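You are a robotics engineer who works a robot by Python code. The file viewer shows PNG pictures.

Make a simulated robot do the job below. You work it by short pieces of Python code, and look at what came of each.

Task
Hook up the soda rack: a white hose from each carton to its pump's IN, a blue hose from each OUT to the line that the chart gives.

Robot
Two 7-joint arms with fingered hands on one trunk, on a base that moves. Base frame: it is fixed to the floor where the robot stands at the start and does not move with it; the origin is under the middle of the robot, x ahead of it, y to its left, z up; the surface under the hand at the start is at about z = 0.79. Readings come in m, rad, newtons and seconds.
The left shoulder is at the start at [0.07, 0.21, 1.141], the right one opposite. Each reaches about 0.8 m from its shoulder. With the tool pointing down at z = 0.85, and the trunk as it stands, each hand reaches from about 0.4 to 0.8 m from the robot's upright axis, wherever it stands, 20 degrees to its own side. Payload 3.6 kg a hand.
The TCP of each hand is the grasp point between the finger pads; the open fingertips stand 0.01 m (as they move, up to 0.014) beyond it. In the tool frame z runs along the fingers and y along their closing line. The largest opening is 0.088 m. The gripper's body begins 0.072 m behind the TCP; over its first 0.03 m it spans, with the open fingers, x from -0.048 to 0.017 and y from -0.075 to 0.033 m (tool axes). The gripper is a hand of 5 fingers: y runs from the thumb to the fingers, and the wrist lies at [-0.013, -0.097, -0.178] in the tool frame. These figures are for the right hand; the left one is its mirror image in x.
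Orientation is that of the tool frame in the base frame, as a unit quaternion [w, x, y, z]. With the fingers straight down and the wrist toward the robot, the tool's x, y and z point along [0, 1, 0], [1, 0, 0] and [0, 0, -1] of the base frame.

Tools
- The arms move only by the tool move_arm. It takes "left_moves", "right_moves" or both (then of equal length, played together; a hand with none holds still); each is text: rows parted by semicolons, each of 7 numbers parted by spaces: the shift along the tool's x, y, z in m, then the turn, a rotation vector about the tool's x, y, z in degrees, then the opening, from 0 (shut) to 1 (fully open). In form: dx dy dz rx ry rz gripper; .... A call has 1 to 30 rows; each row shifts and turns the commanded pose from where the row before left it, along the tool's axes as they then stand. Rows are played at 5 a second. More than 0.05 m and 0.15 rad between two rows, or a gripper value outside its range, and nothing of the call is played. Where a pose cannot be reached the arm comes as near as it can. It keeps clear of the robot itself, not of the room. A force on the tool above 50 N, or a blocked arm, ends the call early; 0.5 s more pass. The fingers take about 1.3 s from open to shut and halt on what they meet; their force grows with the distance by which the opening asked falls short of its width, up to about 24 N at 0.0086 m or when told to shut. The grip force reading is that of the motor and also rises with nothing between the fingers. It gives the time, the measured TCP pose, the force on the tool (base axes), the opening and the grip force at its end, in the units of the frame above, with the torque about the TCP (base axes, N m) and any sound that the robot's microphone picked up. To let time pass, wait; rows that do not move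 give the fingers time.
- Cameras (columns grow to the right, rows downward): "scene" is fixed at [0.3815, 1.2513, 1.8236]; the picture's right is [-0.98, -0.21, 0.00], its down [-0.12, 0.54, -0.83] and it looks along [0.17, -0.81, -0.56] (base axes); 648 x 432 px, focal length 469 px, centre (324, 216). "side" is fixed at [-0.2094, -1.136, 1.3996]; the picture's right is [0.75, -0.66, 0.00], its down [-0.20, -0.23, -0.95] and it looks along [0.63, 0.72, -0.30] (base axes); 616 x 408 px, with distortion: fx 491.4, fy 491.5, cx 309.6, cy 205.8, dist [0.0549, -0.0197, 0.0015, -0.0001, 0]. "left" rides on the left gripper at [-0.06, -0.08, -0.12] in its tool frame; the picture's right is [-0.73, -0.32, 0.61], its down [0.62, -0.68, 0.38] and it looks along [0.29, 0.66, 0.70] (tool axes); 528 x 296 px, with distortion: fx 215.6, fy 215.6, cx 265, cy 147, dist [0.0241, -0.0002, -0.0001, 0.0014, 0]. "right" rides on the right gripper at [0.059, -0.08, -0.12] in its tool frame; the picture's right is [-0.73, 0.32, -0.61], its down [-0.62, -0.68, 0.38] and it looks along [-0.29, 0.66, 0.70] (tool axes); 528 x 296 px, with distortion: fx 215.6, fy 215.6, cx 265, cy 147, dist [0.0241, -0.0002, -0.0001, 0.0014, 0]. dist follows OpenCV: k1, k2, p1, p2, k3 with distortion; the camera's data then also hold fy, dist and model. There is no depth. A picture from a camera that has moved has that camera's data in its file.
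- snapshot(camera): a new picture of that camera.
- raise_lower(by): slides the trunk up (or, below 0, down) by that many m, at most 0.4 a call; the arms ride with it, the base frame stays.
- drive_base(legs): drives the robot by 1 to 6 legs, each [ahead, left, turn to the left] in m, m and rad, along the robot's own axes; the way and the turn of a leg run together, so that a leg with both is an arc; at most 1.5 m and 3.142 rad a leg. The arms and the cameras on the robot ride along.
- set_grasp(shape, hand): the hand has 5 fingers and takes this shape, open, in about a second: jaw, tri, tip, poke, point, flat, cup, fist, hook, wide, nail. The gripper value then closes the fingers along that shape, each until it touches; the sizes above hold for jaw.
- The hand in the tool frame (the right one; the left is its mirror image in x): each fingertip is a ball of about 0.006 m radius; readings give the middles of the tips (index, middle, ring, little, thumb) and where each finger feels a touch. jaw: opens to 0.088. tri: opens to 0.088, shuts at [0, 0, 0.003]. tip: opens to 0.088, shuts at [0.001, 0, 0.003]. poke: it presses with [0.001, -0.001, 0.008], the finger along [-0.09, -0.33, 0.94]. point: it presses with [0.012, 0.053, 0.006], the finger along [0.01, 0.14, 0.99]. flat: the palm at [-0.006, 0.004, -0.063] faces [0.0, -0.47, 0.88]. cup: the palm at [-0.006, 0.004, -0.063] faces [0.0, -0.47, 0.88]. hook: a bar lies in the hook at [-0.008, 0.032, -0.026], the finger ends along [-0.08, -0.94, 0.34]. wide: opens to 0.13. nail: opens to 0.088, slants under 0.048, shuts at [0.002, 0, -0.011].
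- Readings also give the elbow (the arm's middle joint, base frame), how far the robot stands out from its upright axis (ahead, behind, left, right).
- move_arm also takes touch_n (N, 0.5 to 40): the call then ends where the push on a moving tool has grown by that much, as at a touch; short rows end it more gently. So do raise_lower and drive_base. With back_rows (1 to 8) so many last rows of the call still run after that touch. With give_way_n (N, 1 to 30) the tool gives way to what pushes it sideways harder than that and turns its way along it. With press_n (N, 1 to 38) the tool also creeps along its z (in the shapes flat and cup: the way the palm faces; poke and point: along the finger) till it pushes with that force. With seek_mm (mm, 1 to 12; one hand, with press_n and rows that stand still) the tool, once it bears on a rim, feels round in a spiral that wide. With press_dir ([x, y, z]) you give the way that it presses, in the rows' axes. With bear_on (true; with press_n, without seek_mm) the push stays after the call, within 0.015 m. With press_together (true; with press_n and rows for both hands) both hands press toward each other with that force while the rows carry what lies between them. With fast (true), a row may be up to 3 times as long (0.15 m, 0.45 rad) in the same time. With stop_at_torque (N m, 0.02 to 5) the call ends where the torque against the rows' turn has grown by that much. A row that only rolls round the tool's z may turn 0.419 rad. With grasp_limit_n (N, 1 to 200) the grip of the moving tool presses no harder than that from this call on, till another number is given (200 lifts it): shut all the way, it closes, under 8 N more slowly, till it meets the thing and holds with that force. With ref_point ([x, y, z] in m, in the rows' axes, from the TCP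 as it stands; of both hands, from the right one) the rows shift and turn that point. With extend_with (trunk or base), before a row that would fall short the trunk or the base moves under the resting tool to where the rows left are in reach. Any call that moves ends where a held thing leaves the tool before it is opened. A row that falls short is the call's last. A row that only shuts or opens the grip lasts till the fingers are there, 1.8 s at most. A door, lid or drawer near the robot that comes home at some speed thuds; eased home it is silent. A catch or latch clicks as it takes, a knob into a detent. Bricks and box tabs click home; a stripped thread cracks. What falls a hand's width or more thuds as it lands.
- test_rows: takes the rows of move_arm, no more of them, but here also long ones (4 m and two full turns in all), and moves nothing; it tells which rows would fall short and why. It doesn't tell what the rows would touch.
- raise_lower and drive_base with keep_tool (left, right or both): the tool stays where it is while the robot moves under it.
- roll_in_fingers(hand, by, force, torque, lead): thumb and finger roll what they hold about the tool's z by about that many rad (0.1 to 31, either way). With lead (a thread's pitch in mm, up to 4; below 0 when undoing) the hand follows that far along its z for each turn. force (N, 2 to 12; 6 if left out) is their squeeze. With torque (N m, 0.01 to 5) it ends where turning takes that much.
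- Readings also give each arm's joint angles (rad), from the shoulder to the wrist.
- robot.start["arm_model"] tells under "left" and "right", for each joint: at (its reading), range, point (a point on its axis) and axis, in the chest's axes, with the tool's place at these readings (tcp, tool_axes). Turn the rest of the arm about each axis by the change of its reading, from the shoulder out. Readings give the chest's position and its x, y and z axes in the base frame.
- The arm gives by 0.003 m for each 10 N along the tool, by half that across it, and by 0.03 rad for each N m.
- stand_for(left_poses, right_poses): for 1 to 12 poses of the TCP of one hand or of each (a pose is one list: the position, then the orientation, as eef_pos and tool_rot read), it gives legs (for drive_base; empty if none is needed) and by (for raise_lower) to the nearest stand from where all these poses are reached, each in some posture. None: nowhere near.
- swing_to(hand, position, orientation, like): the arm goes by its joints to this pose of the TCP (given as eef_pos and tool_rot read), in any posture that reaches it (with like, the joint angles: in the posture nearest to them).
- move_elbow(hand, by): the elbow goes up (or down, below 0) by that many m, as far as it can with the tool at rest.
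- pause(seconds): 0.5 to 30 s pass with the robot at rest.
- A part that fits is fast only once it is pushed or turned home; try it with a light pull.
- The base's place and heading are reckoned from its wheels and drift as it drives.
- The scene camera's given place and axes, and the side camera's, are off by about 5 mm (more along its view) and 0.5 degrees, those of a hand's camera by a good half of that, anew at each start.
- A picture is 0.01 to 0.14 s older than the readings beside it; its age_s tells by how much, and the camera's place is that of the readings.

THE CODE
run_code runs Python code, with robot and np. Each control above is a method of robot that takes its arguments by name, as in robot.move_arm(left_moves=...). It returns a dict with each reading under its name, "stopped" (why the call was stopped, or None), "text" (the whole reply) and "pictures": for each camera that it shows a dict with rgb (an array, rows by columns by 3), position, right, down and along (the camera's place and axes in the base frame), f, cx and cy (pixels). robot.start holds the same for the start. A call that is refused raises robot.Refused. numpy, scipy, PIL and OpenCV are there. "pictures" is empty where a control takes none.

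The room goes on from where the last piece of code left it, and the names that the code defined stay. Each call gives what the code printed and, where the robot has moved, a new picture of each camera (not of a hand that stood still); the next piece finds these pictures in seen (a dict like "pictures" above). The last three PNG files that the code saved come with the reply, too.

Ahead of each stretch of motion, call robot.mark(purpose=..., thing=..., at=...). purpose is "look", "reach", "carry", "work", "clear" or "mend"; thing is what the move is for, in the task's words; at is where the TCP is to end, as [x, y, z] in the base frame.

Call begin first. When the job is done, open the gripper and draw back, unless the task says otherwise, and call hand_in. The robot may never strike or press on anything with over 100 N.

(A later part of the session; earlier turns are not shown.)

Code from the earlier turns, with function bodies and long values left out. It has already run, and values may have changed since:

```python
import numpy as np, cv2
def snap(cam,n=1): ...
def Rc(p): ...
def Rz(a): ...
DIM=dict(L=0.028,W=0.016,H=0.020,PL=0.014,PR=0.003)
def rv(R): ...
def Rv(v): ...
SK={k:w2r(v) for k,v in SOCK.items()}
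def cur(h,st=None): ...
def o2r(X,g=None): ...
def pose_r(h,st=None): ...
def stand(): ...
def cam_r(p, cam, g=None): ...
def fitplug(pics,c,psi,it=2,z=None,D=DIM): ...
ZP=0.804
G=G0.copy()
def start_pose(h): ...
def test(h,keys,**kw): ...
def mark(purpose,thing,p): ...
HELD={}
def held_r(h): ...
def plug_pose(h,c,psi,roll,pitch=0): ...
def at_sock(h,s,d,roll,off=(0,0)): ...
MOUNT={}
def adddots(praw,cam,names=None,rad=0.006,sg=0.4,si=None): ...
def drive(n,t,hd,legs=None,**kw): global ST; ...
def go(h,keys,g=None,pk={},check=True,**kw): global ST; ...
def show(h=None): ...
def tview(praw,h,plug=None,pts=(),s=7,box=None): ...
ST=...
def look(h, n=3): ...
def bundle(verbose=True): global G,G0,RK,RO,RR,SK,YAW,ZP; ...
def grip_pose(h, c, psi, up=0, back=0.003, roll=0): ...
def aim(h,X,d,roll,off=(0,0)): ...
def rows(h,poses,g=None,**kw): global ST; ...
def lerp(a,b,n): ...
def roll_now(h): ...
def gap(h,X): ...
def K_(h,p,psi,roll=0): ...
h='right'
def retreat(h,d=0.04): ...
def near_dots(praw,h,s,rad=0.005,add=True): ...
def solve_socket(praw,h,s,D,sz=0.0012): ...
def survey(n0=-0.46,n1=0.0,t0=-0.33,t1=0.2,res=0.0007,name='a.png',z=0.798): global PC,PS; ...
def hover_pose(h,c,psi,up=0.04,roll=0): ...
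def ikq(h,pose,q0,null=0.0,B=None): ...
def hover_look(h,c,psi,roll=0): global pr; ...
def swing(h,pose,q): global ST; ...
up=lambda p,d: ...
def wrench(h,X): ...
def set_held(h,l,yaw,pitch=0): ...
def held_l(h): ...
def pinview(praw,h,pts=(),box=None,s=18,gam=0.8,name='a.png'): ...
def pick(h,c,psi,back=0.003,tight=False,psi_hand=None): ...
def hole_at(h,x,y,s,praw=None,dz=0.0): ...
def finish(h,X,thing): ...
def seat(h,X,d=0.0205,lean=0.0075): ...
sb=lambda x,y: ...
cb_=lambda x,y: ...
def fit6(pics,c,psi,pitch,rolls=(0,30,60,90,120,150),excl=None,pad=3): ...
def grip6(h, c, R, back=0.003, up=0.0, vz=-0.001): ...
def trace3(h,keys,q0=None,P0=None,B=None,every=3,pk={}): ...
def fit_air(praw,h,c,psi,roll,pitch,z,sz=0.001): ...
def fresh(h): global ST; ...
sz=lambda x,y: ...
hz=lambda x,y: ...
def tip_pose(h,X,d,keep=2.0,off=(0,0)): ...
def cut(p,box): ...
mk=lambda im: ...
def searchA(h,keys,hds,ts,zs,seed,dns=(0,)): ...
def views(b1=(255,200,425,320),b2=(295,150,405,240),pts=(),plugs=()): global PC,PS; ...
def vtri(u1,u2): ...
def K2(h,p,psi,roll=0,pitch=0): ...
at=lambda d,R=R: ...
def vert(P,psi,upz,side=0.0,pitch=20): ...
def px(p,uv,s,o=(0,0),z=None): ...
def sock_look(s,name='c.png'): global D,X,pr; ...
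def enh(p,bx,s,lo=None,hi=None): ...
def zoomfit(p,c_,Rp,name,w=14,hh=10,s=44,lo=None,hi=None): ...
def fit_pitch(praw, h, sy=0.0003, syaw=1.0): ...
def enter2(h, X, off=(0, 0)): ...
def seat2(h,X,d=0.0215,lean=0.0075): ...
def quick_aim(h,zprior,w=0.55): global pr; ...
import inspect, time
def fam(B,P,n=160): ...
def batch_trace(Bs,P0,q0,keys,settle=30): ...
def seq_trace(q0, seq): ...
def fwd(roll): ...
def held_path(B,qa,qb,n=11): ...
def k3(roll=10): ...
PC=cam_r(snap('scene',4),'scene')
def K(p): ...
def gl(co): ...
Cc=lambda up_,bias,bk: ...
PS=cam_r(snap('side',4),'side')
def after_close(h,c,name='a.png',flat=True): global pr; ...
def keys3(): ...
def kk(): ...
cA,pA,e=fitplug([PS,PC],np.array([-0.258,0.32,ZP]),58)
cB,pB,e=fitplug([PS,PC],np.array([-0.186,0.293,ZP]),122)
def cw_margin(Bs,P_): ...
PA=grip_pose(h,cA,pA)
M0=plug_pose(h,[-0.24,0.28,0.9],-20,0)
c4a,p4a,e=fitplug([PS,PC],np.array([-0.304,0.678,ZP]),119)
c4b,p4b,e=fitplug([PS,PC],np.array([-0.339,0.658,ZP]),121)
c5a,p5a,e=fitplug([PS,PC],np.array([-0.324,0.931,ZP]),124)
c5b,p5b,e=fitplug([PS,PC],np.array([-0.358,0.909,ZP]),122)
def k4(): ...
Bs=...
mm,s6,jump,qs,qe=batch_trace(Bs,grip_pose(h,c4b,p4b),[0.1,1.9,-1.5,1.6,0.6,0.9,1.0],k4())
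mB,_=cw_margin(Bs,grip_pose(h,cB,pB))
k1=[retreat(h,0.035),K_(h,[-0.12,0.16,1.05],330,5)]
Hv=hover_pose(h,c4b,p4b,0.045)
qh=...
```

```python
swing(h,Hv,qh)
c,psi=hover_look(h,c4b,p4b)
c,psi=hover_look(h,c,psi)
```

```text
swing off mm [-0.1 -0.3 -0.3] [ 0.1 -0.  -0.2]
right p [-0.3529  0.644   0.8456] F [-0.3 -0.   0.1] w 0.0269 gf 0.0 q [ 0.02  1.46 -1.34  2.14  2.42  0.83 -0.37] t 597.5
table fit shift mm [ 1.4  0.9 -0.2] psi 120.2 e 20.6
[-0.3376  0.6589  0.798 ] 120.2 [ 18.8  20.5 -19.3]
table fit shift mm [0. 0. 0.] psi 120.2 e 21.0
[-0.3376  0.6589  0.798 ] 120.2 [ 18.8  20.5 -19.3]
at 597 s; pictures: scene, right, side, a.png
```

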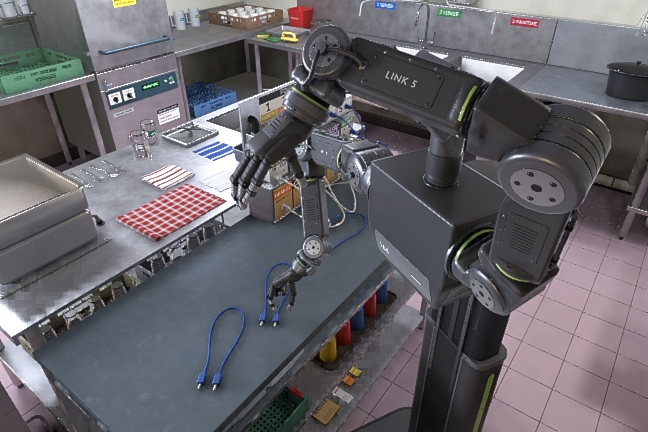

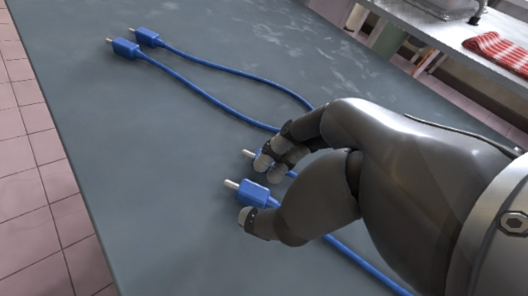

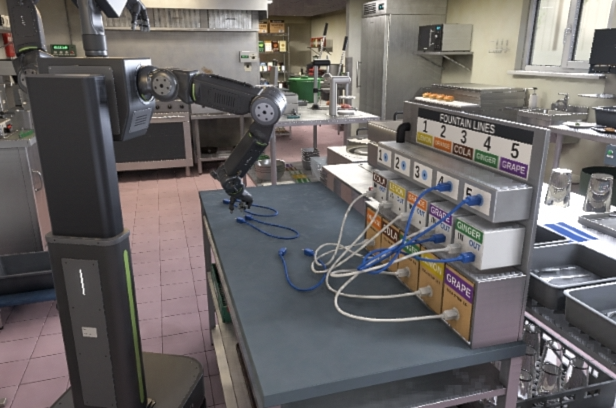

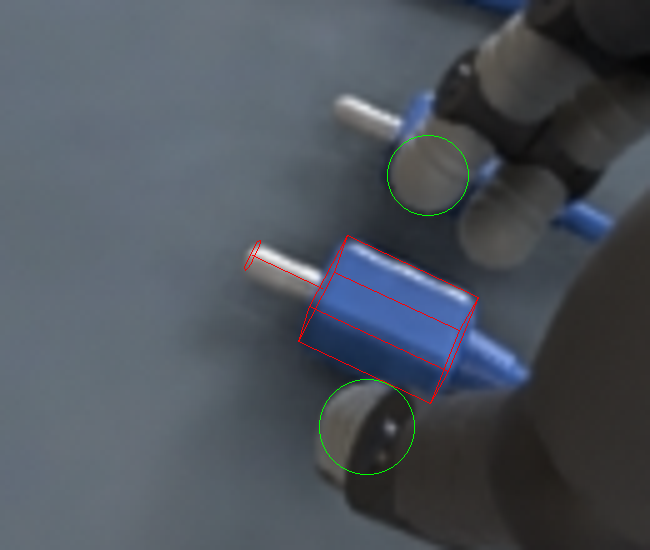

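```python
r=pick(h,c,psi,tight=True); print(r)
if r: trace3(h,k4()[:-1],every=3); print(test(h,k4()[:-1]))
```

```text
right p [-0.3416  0.6509  0.8031] F [-0.2  0.1  1.6] w 0.027 gf 0.0 q [ 0.1   1.34 -1.4   1.96  2.4   0.79 -0.32] t 601.0
   tips [[6.8, 18.8, 3.5], [0.4, -19.3, 2.8]] touch [[-10.2, 18.1, 9.2]]
  EXTRA: ["stopped in row 15 (right hand): the force on the tool changed by as much as was asked; the commanded pose now lies on the row's line, as far along as the tool got"]
   tips z [0.0118 0.0058 0.0098]
table fit shift mm [-0.2  0.2  0. ] psi 122.6 e 18.9
[-0.3377  0.659   0.798 ] 122.6 [ 18.8  18.9 -19.3]
plug in grip axes [ 0.0036 -0.0063 -0.0025]
right p [-0.3414  0.6528  0.8028] F [0.3 0.7 0.8] w 0.0126 gf 14.6 q [ 0.1   1.34 -1.4   1.96  2.4   0.79 -0.32] t 602.4
   tips [[7.5, 11.4, 3.2], [0.0, -11.7, 2.5]] touch [[6.9, 8.1, 3.0], [-7.0, 9.0, 3.4], [0.3, -8.3, 2.5]]
from table [ 2.7 -0.  -0.7]
held: centre [ 3.2  0.4 -0.9] tip [30.8 -0.2 -0.9] roll/pitch/yaw [-0.6  0.  -1.3] change [ 0.5  0.4 -0.  -0.6  0.  -1.3] e 23.0
True
   0.48 [-0.34  0.65  0.86] [ 0.14  1.55 -1.37  2.03  2.15  0.48 -0.25]
   0.53 [-0.34  0.63  0.89] [ 0.13  1.68 -1.3   1.99  1.06  0.26  0.6 ]
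   0.6 [-0.33  0.6   0.92] [-0.17  1.79 -0.95  1.92  0.14  0.46  1.3 ]
   0.66 [-0.32  0.57  0.94] [-0.29  1.88 -0.79  1.86 -0.21  0.72  1.39]
   0.48 [-0.31  0.54  0.97] [-0.33  1.95 -0.71  1.85 -0.45  0.93  1.33]
   0.37 [-0.29  0.49  0.99] [-0.31  2.05 -0.74  1.88 -0.64  1.04  1.12]
   0.39 [-0.26  0.44  1.02] [-0.27  2.17 -0.84  1.96 -0.84  1.02  0.88]
   0.3 [-0.23  0.39  1.03] [-0.21  2.27 -1.01  2.04 -1.11  0.92  0.64]
   0.29 [-0.19  0.33  1.03] [-0.16  2.27 -1.23  2.01 -1.42  0.72  0.39]
   0.34 [-0.14  0.26  1.03] [-0.12  2.23 -1.47  1.88 -1.75  0.42  0.21]
   0.62 [-0.05  0.21  0.99] [-0.02  1.94 -1.62  1.34 -1.33  0.22 -0.57]
   0.69 [-0.03  0.2   0.99] [ 0.15  1.88 -1.72  1.2  -1.19  0.25 -0.82]
  min margin 0.29 min |q6| 0.22 34 rows
every row is in reach
at 602 s; pictures: scene, right, side, b.png, a.png
```

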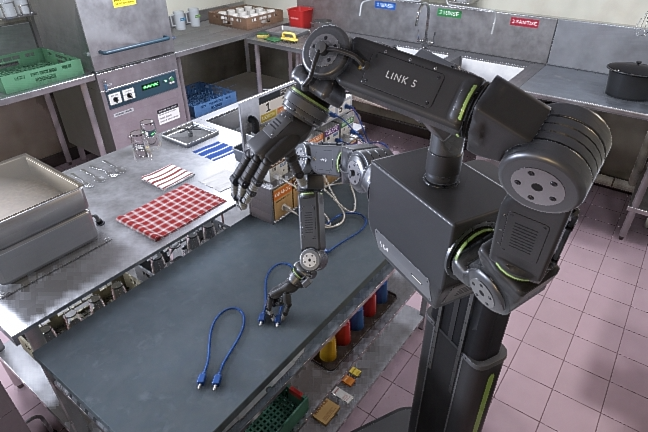

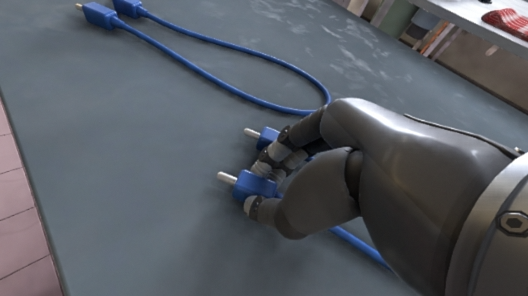

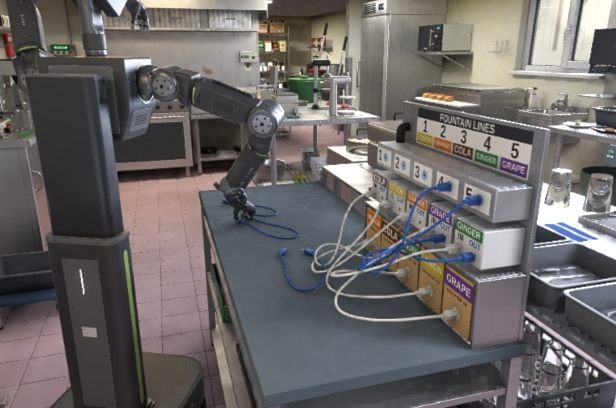

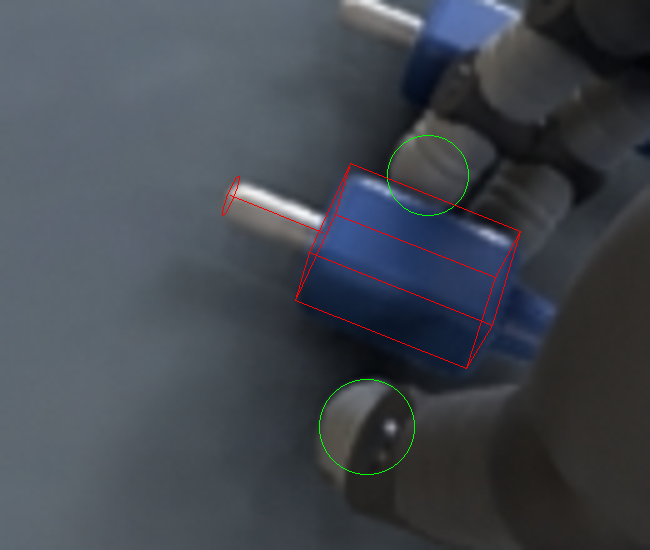

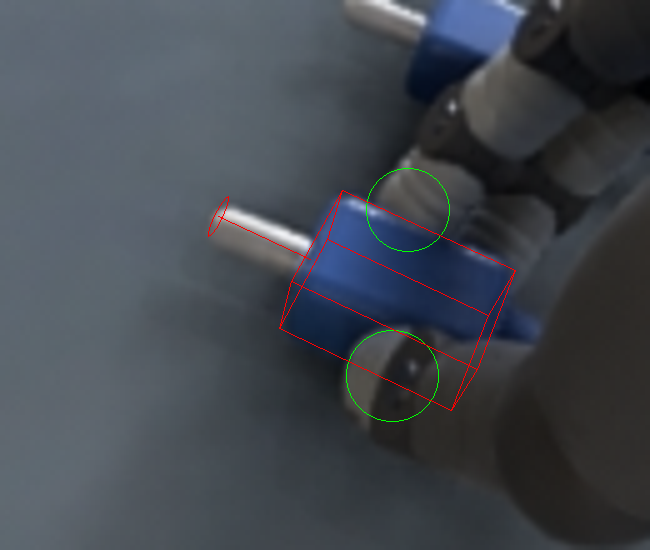

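```python
ks=k4()[:-2]+[at_sock(h,'O1',0.028,8)]
mark('carry','blue hose to the OUT of the COLA pump',ks[-1][0])
if go(h,ks):
    pr=look(h,4); adddots(pr,h,['O1','O2','L1','L2'],0.012)
    pinview(pr,h,[SK['O1']],name='a.png')
```

```text
go 34 rows; off mm [-0.6  1.4  5.3] deg [-0.02 -0.11  0.16]
right p [-0.0335  0.1993  0.9923] F [-0.1  0.4 -0.4] w 0.0114 gf 13.5 q [-0.88  1.95 -1.25  1.28 -1.92 -0.16  0.37] t 610.5
   tips [[7.3, 11.7, 2.3], [0.0, -11.7, 2.5]] touch [[7.2, 8.6, 3.4], [-7.9, 8.0, 3.1], [0.4, -8.2, 2.1]]
{'O1': ([-3.6, -5.6], 0.3)}
at 611 s; pictures: scene, right, side, a.png
```

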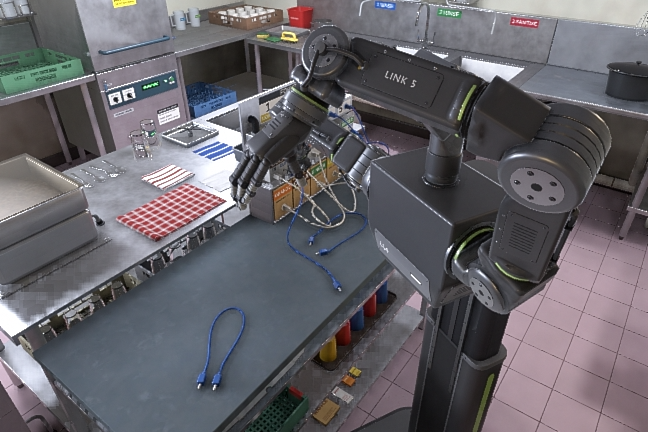

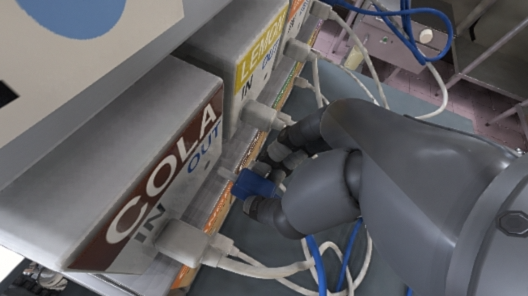

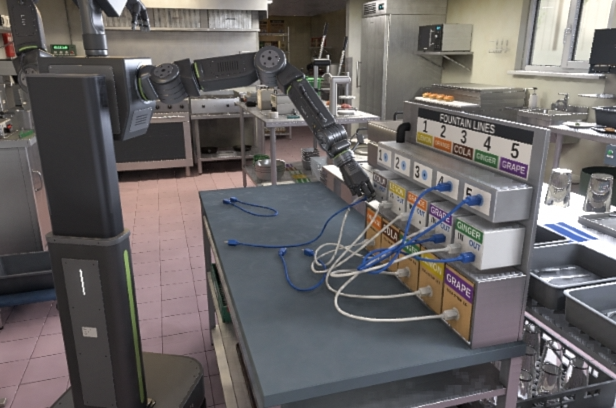

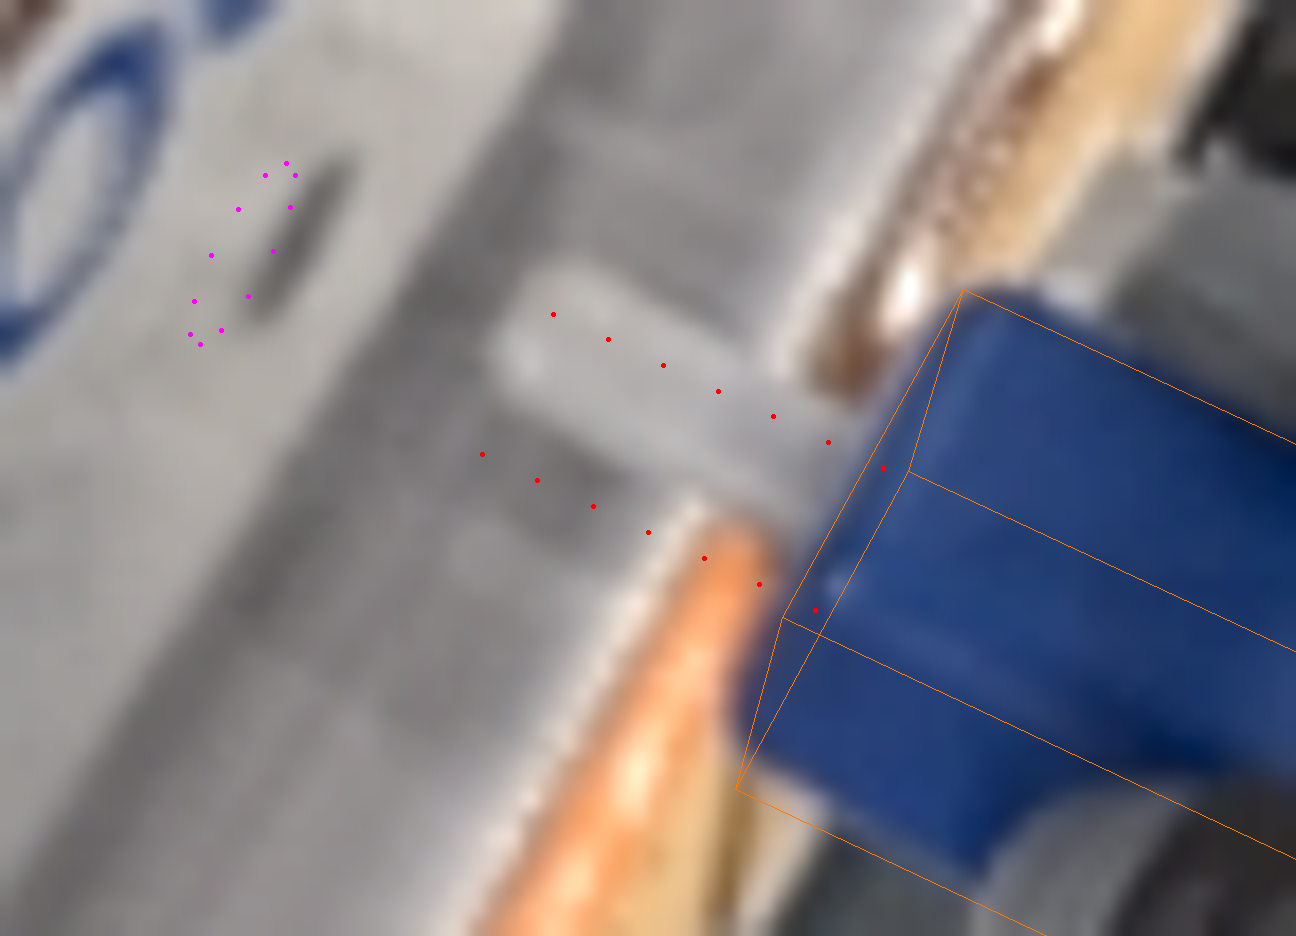

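```python
r=robot.snapshot(camera='right'); print([k for k in r.keys()]); print(r['text'][:1500])
praw=r['pictures']['right']; Rb=Rc(praw).T@MOUNT[h][1].T; pb=praw['position']-Rb@MOUNT[h][0]; print((o2r(pb)-ks[-1][0])*1000, np.degrees(rv(Rz(G[2]).T@Rb@ks[-1][1].T)))
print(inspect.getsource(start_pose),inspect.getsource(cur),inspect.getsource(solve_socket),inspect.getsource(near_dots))
```

```text
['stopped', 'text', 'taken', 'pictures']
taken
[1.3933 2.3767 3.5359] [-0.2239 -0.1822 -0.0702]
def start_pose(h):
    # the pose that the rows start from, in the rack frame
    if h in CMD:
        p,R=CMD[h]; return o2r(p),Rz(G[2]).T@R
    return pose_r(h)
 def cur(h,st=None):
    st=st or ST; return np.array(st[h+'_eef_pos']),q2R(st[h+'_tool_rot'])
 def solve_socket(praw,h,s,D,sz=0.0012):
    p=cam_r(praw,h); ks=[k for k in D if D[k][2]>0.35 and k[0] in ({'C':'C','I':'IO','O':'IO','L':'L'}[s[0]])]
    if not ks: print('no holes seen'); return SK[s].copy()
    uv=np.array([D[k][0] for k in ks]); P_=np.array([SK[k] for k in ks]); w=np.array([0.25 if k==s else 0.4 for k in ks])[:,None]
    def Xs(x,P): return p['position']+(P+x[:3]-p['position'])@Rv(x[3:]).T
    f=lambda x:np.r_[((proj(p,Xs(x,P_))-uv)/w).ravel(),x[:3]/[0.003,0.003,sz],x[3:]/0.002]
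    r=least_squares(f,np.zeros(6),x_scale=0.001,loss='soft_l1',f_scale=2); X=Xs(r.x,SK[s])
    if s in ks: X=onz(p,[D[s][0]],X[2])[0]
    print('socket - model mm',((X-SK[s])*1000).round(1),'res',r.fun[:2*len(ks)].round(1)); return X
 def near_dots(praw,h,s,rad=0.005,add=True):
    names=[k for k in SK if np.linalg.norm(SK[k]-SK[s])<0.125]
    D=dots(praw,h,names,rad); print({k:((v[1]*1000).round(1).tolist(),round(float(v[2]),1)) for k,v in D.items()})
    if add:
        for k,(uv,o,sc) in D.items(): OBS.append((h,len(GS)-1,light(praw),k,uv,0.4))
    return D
at 611 s; pictures: none, as the robot has not moved
```

```python
bundle(False)
D=near_dots(pr,h,'O1',0.005,False); X=hole_at(h,302,240,'O1')
set_held(h,[3.3,0.2,-0.9],-2.5,-3.0); pinview(pr,h,[X],name='a.png')
c_,Rp=held_r(h); off=SK['O1']-X
PS=cam_r(snap('side',16),'side'); zoomfit(PS,c_+off,Rp,'b.png',w=18,hh=12,s=36,lo=10,hi=170)
survey(-0.47,0.0,0.1,0.7,0.00065,'c.png')
```

```text
{'O1': ([-0.0, -0.0], 0.3)}
socket - model [-0.1 -0.3  0. ]
at 611 s; pictures: a.png, b.png, c.png
```

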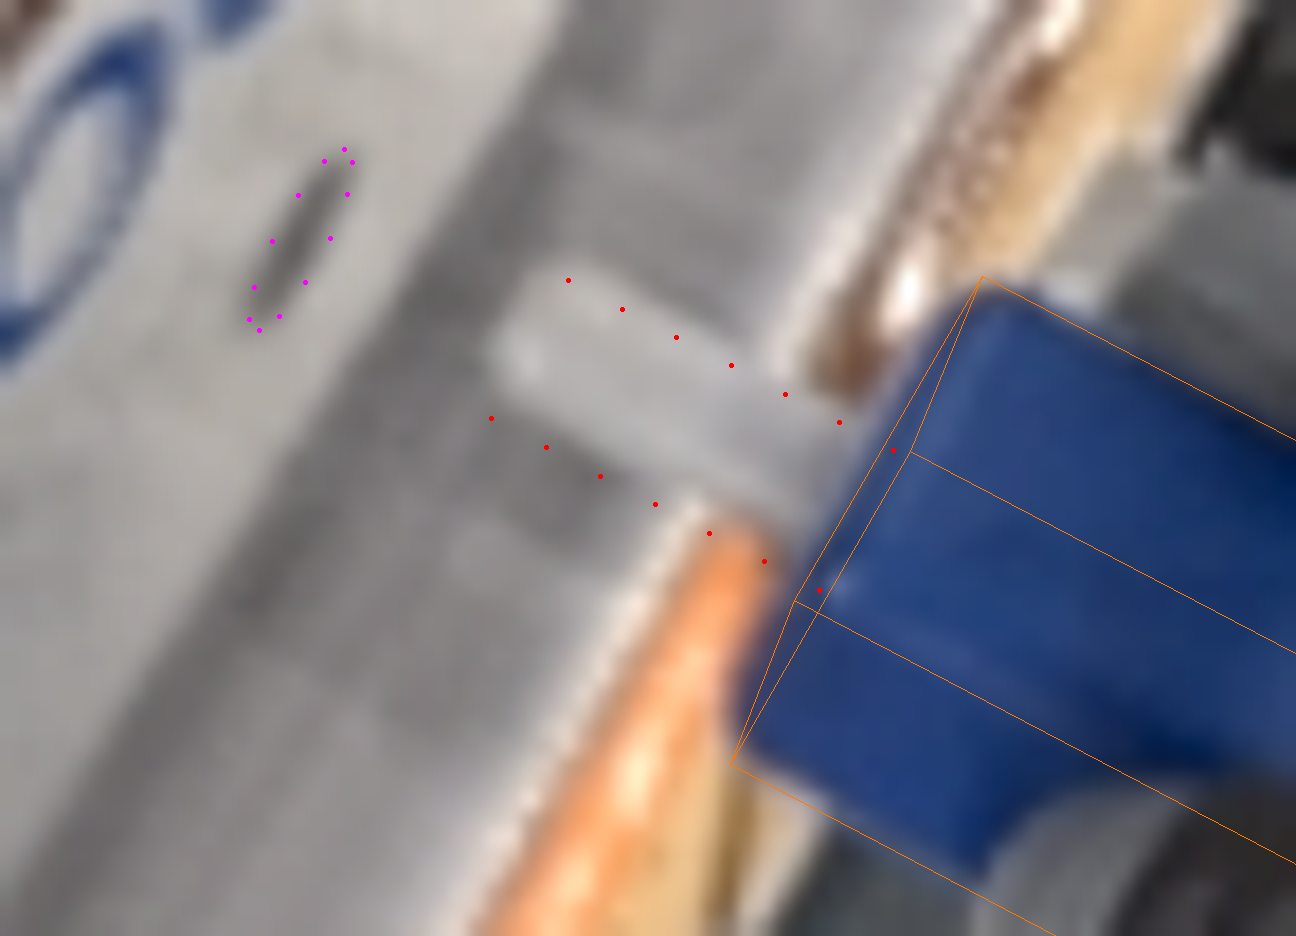

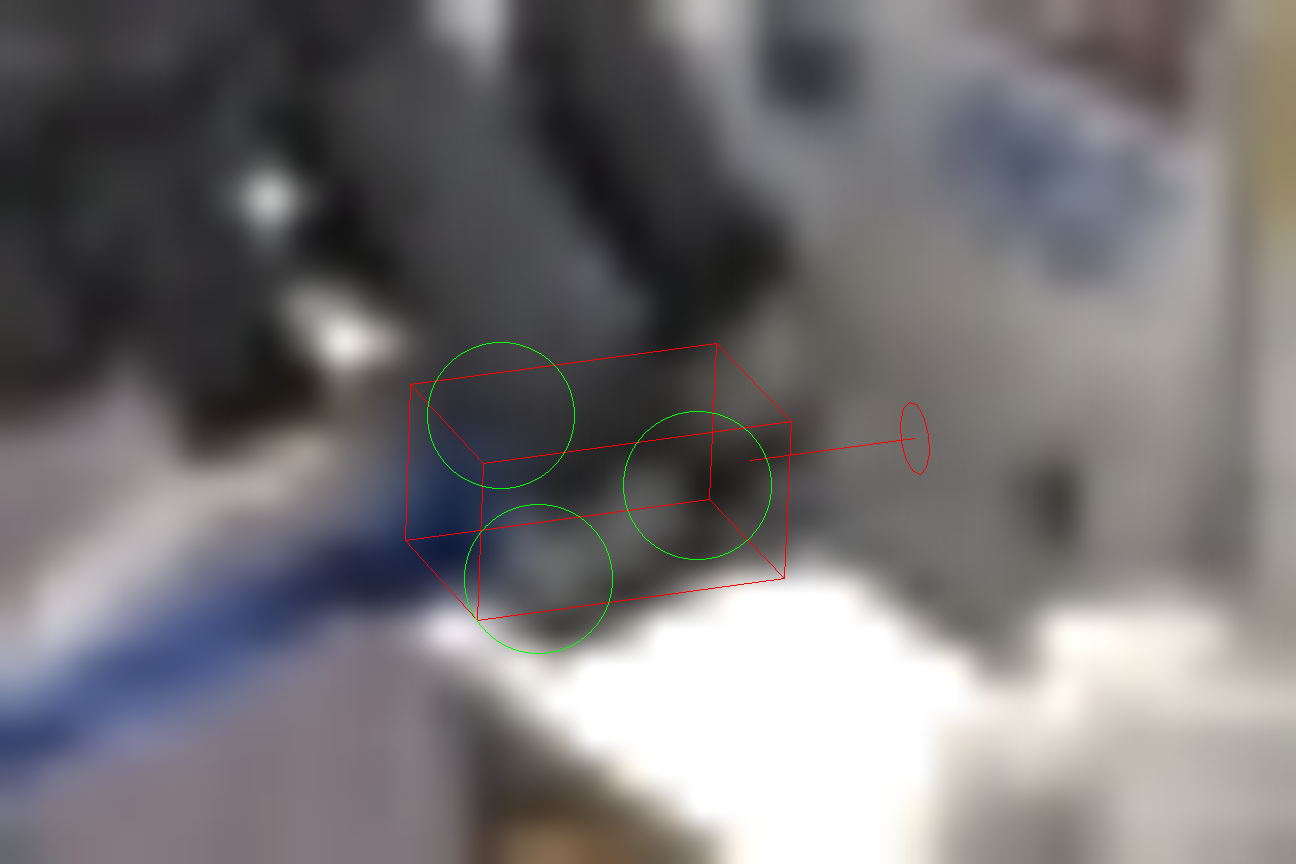

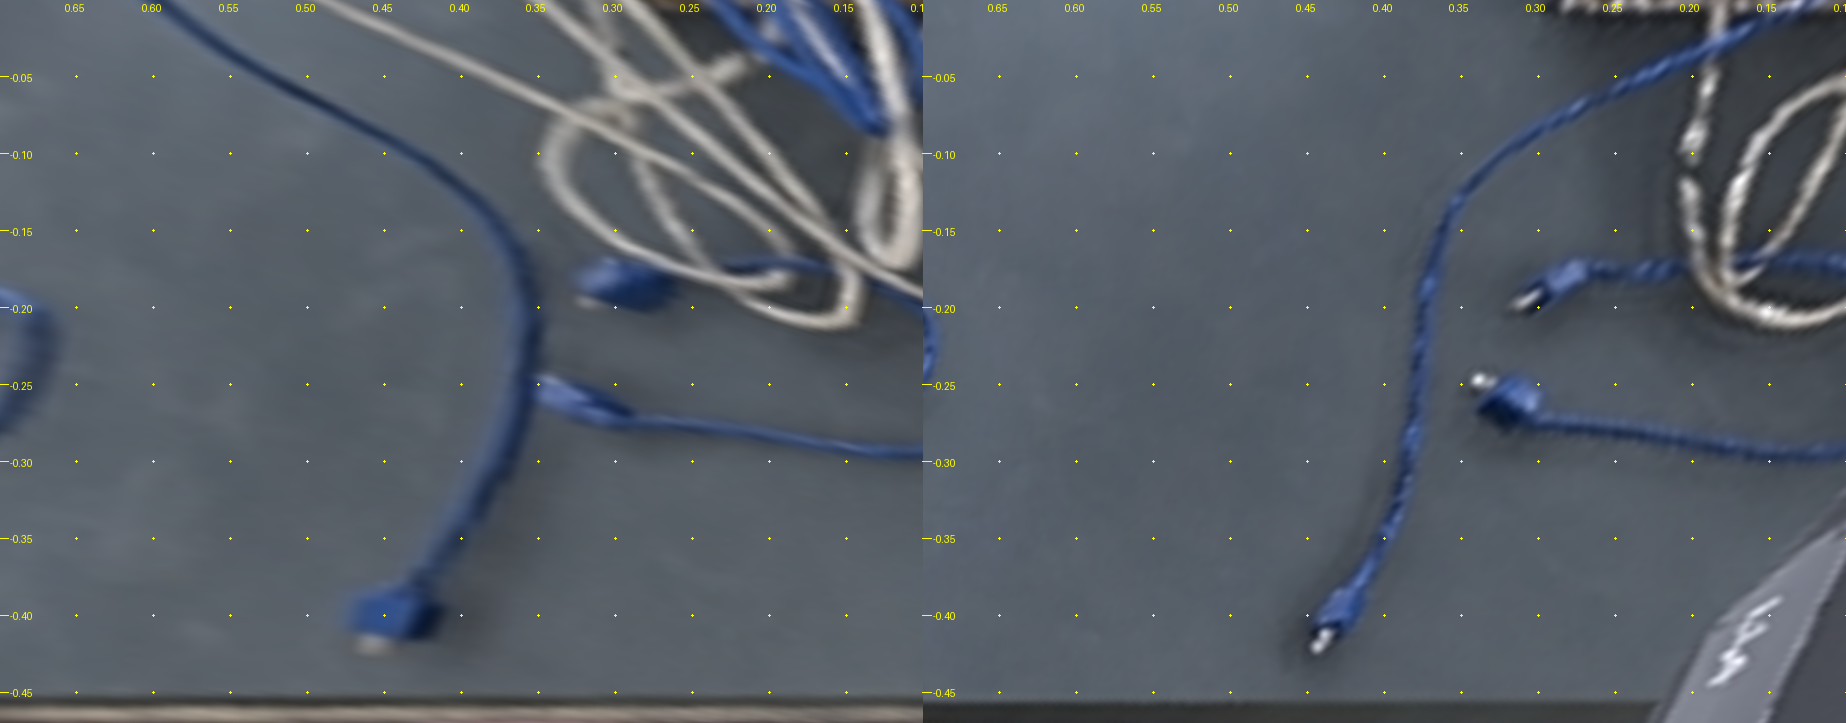

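```python
set_held(h,[3.2,0.4,-0.9],-1.3,0); H0=HELD[h]
for sy_,sw in [(0.0003,1.0),(0.0005,3.0)]:
    HELD[h]=H0; Hn,x=fit_pitch(pr,h,sy=sy_,syaw=sw); print(x.round(4))
HELD[h]=Hn; pinview(pr,h,[X],name='a.png'); tview(pr,h,HELD[h],s=9).save('b.png')
```

```text
pitch/yaw change [-1.7 -1.9] shift [ 0.5 -0.5] tip [31.1 -1.8  0. ]
[-1.7426 -1.8936  0.0005 -0.0005  2.3077]
pitch/yaw change [ 0.4 -3.6] shift [ 0.3 -0.5] tip [30.9 -2.7 -1.2]
[ 0.3679 -3.6028  0.0003 -0.0005  3.7584]
at 611 s; pictures: a.png, b.png
```

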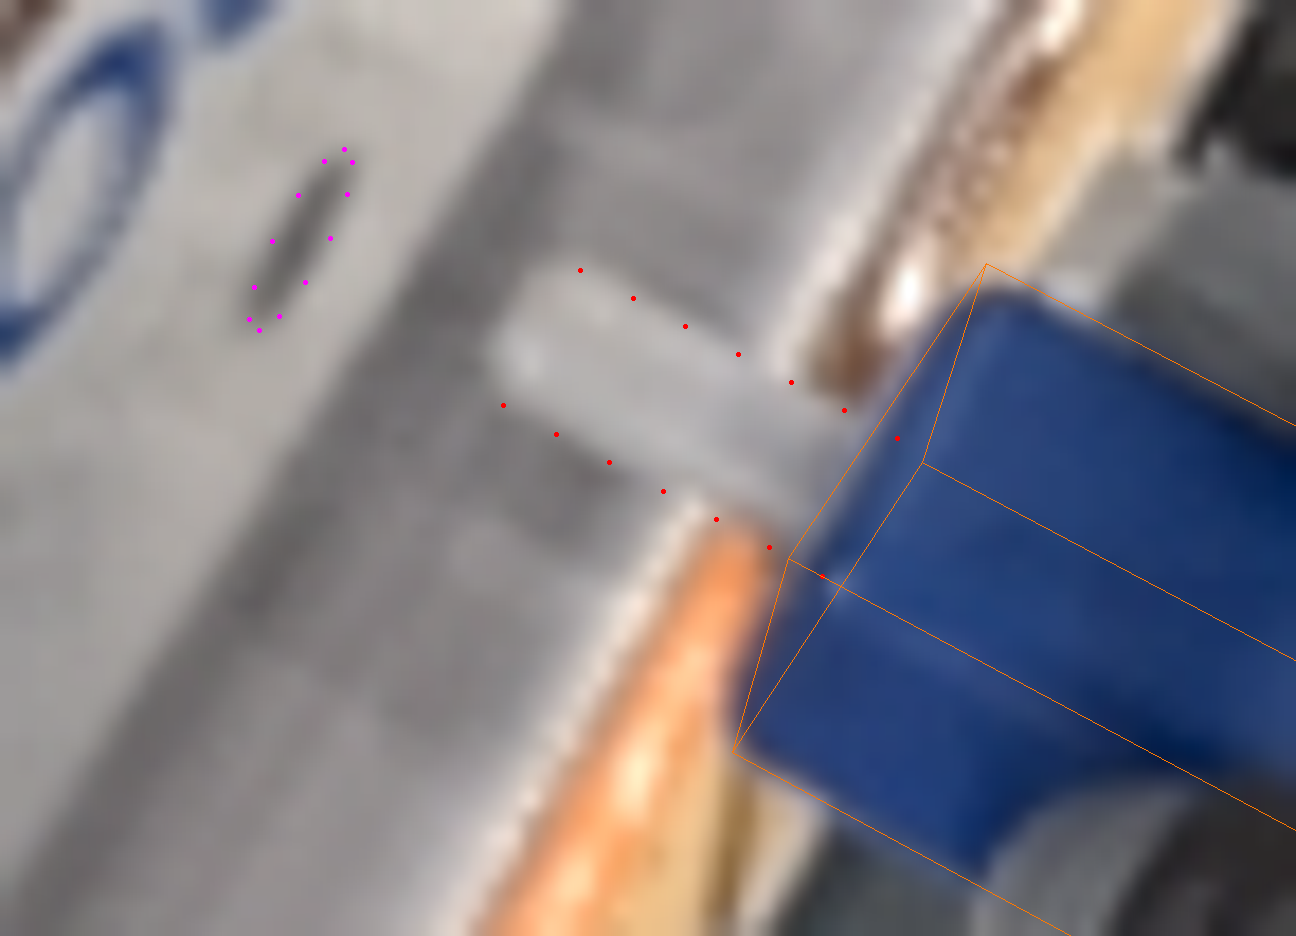

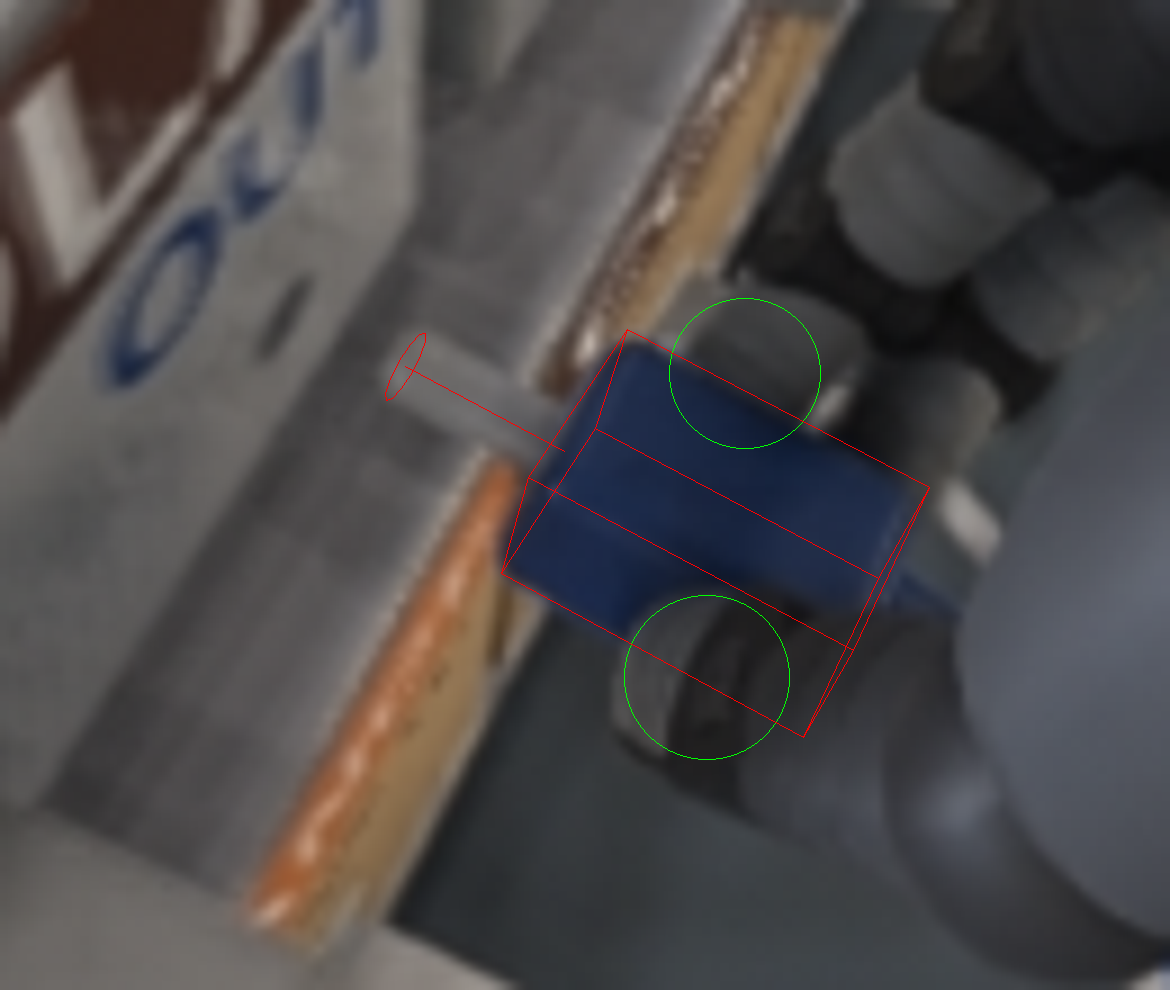

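```python
set_held(h,[3.6,0.0,-0.9],-3.4,-2.0)
def pre_enter(h,X,d=0.0045,maxang=3.2):
    a=start_pose(h); R=a[1]; ax=R@HELD[h][1][:,0]; w=np.cross(ax,[1,0,0]); ang=np.degrees(np.linalg.norm(w))
    if ang>maxang: R=Rv(w*(1-2.0/ang))@R
    tip=HELD[h][0]+HELD[h][1][:,0]*(DIM['L']/2+DIM['PL']); b=(np.array(X)+[-d,0,0]-R@tip,R)
    rows(h,lerp(a,b,max(2,int(np.ceil(np.linalg.norm(b[0]-a[0])/0.004))))+[b],touch_n=6); print('off',((pose_r(h)[0]-b[0])*1000).round(1))
mark('work','blue hose into the OUT of the COLA pump',aim(h,X,0,roll_now(h))[0])
pre_enter(h,X)
pr=look(h,4); gap(h,X); pinview(pr,h,[X],name='a.png')
```

```text
right p [-0.0248  0.1995  0.9846] F [-0.4  0.7 -0.6] w 0.0126 gf 14.0 q [-0.93  1.92 -1.2   1.22 -2.05 -0.16  0.5 ] t 612.6
   tips [[7.3, 11.7, 2.3], [0.0, -11.7, 2.5]] touch [[6.6, 9.1, 2.7], [-6.5, 7.7, 2.8], [0.8, -9.5, 2.4]]
off [-0.7  0.3 -1.5]
body front - socket mm [-18.8   1.   -1.1] axis [ 0.999 -0.041  0.033]
at 613 s; pictures: scene, right, side, a.png
```

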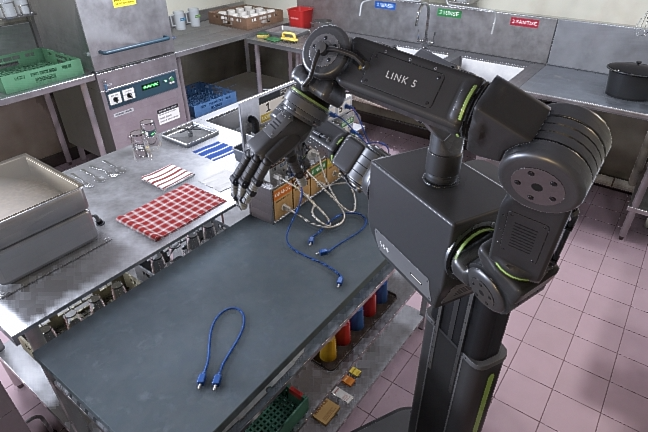

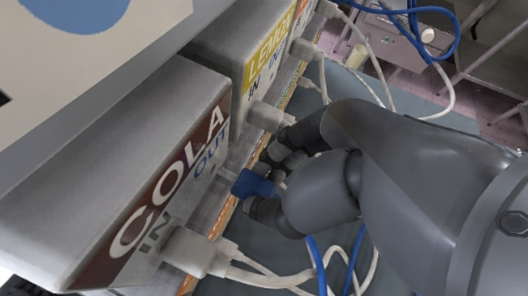

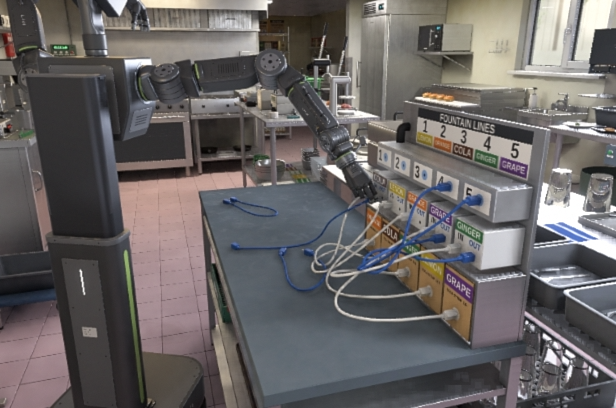

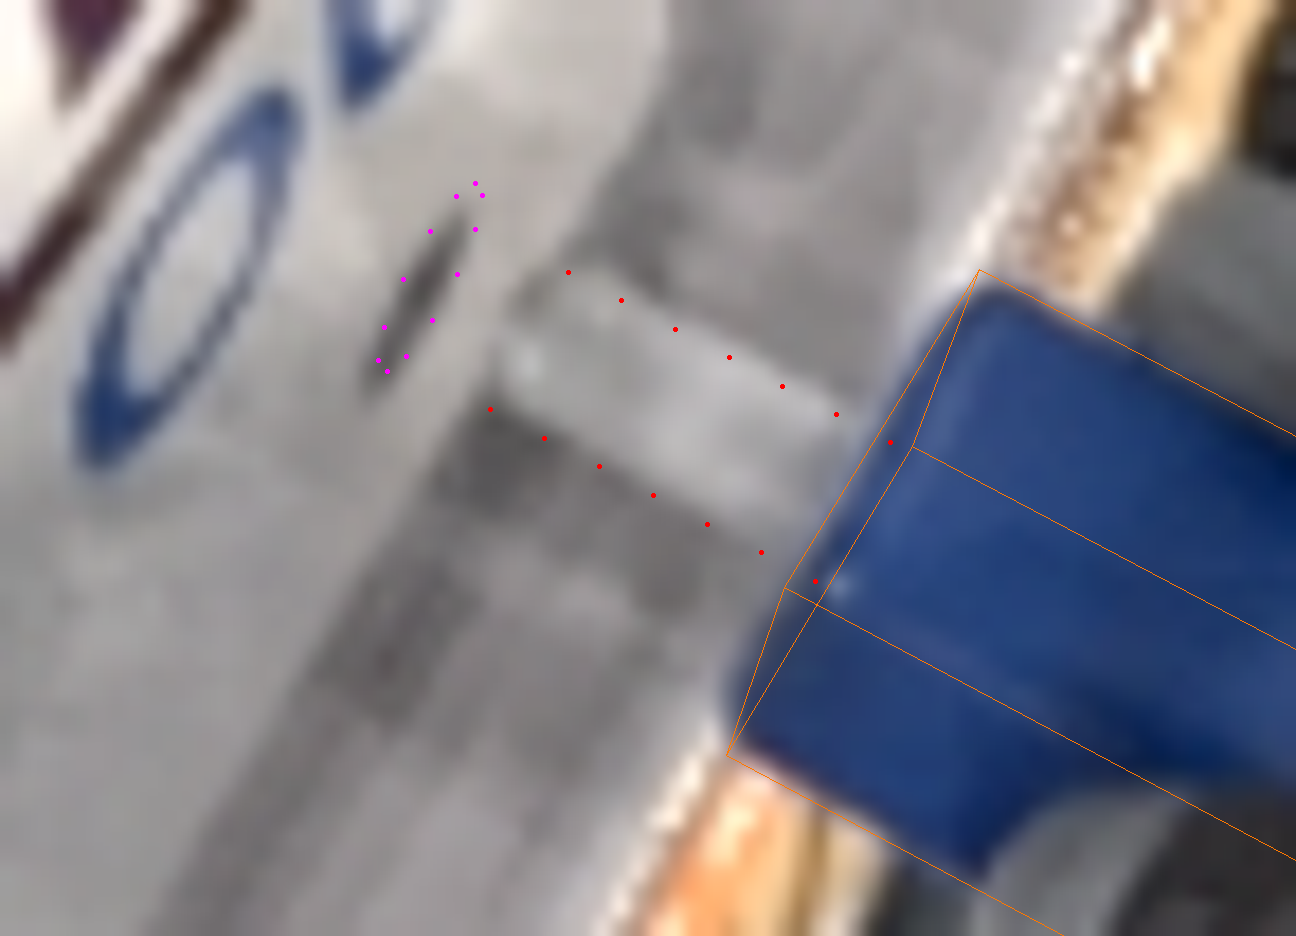

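```python
X=hole_at(h,418,303,'O1',dz=-0.0003)
def enter3(h,X):
    a=start_pose(h); R=a[1]; tip=HELD[h][0]+HELD[h][1][:,0]*(DIM['L']/2+DIM['PL']); at=lambda d:(np.array(X)+[-d,0,0]-R@tip,R)
    b=at(0.003); e=at(-0.0055); rows(h,[b]+lerp(b,e,5),touch_n=6); g=gap(h,X); wrench(h,X); return (not ST['stopped']) and g[0]>-0.0115
def seat_go(h,X,thing):
    if not seat(h,X): print('NO SNAP'); return False
    finish(h,X,thing); return True
if enter3(h,X): print(seat_go(h,X,'blue hose at the OUT of the COLA pump'))
else: print('NOT ENTERED')
```

```text
socket - model [-0.2  0.8 -0.3]
right p [-0.0174  0.1986  0.9825] F [-1.5 -0.4 -1.2] w 0.0118 gf 19.8 q [-0.94  1.92 -1.19  1.18 -2.2  -0.18  0.66] t 615.2
   tips [[7.2, 11.2, 2.5], [0.0, -11.7, 2.5]] touch [[7.6, 8.0, 3.2], [-6.6, 7.3, 2.8], [0.7, -8.9, 2.1]]
  EXTRA: ["stopped in row 6 (right hand): the force on the tool changed by as much as was asked; the commanded pose now lies on the row's line, as far along as the tool got"]
body front - socket mm [-12.1  -1.   -3.8] axis [ 0.999 -0.041  0.032]
   F [-1.5 -0.4 -1.2] M about pin [ 0.028 -0.028  0.011] False
NOT ENTERED
at 615 s; pictures: scene, right, side
```

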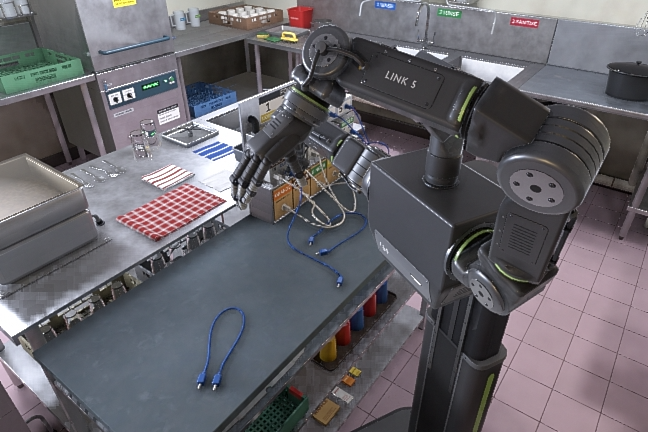

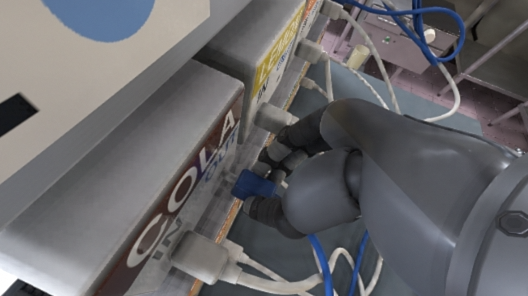

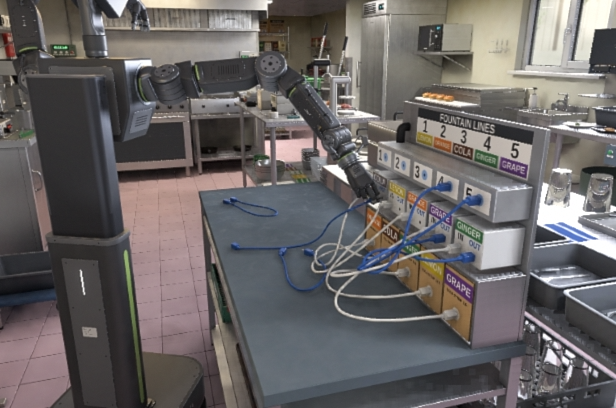

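```python
pr=look(h,5); gap(h,X); pinview(pr,h,[X],name='a.png'); print(ST['text'])
c_,Rp=held_r(h); PS=cam_r(snap('side',12),'side'); zoomfit(PS,c_+SK['O1']-X,Rp,'b.png',w=18,hh=12,s=36,lo=10,hi=170)
```

```text
body front - socket mm [-11.2  -0.8  -3.6] axis [ 0.999 -0.042  0.032]
time_s: 615.2
left_eef_pos: [0.6028, 0.6852, 1.4701]
left_tool_rot: [-0.001, 0.441, 0.897, 0.0]
left_contact_force: [0.9, 0.1, -0.9]
left_wrist_torque: [-0.01, 0.0, 0.03]
left_gripper_width: 0.088
left_grip_force: 0.1
left_shape: jaw
left_fingertips: [[-0.0047, 0.0495, 0.0019], [0.0089, 0.0498, 0.0024], [0.0241, 0.0497, -0.0003], [0.0359, 0.0483, -0.0152], [-0.0003, -0.0497, 0.001]]
left_joint angles: [2.854, 0.374, -1.99, 1.634, 2.155, -1.408, 1.084]
left_elbow: [0.2518, 0.742, 1.5802]
right_eef_pos: [0.83, -0.2365, 0.9825]
right_tool_rot: [-0.02, 0.949, -0.218, 0.228]
right_contact_force: [-1.5, 0.3, -1.2]
right_wrist_torque: [0.03, 0.0, 0.0]
right_gripper_width: 0.0118
right_grip_force: 19.8
right_shape: tri
right_fingertips: [[0.0072, 0.0112, 0.0025], [-0.0071, 0.0117, 0.0022], [-0.0205, -0.004, -0.0549], [-0.0306, -0.0063, -0.0594], [0.0, -0.0117, 0.0025]]
right_touch: [[0.0076, 0.008, 0.0032], [-0.0066, 0.0073, 0.0028], -, -, [0.0007, -0.0089, 0.0021]]
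right_joint angles: [-0.942, 1.915, -1.19, 1.185, -2.203, -0.175, 0.661]
right_elbow: [0.7219, 0.0887, 1.3332]
right joints allow a turn about the tool's z of: [0.0, 0.0]
trunk travel left (down, up): [-0.835, 0.105]
robot x, y, heading: [0.2981, 0.4051, 0.657]
stands out: [0.472, 0.267, 0.366, 0.856]
chest position: [0.3038, 0.4057, 1.2987]
chest axes: [[0.7927, 0.6096, -0.001], [-0.6096, 0.7927, 0.0019], [0.0019, -0.0009, 1.0]]
stopped in row 6 (right hand): the force on the tool changed by as much as was asked; the commanded pose now lies on the row's line, as far along as the tool got
at 615 s; pictures: a.png, b.png
```

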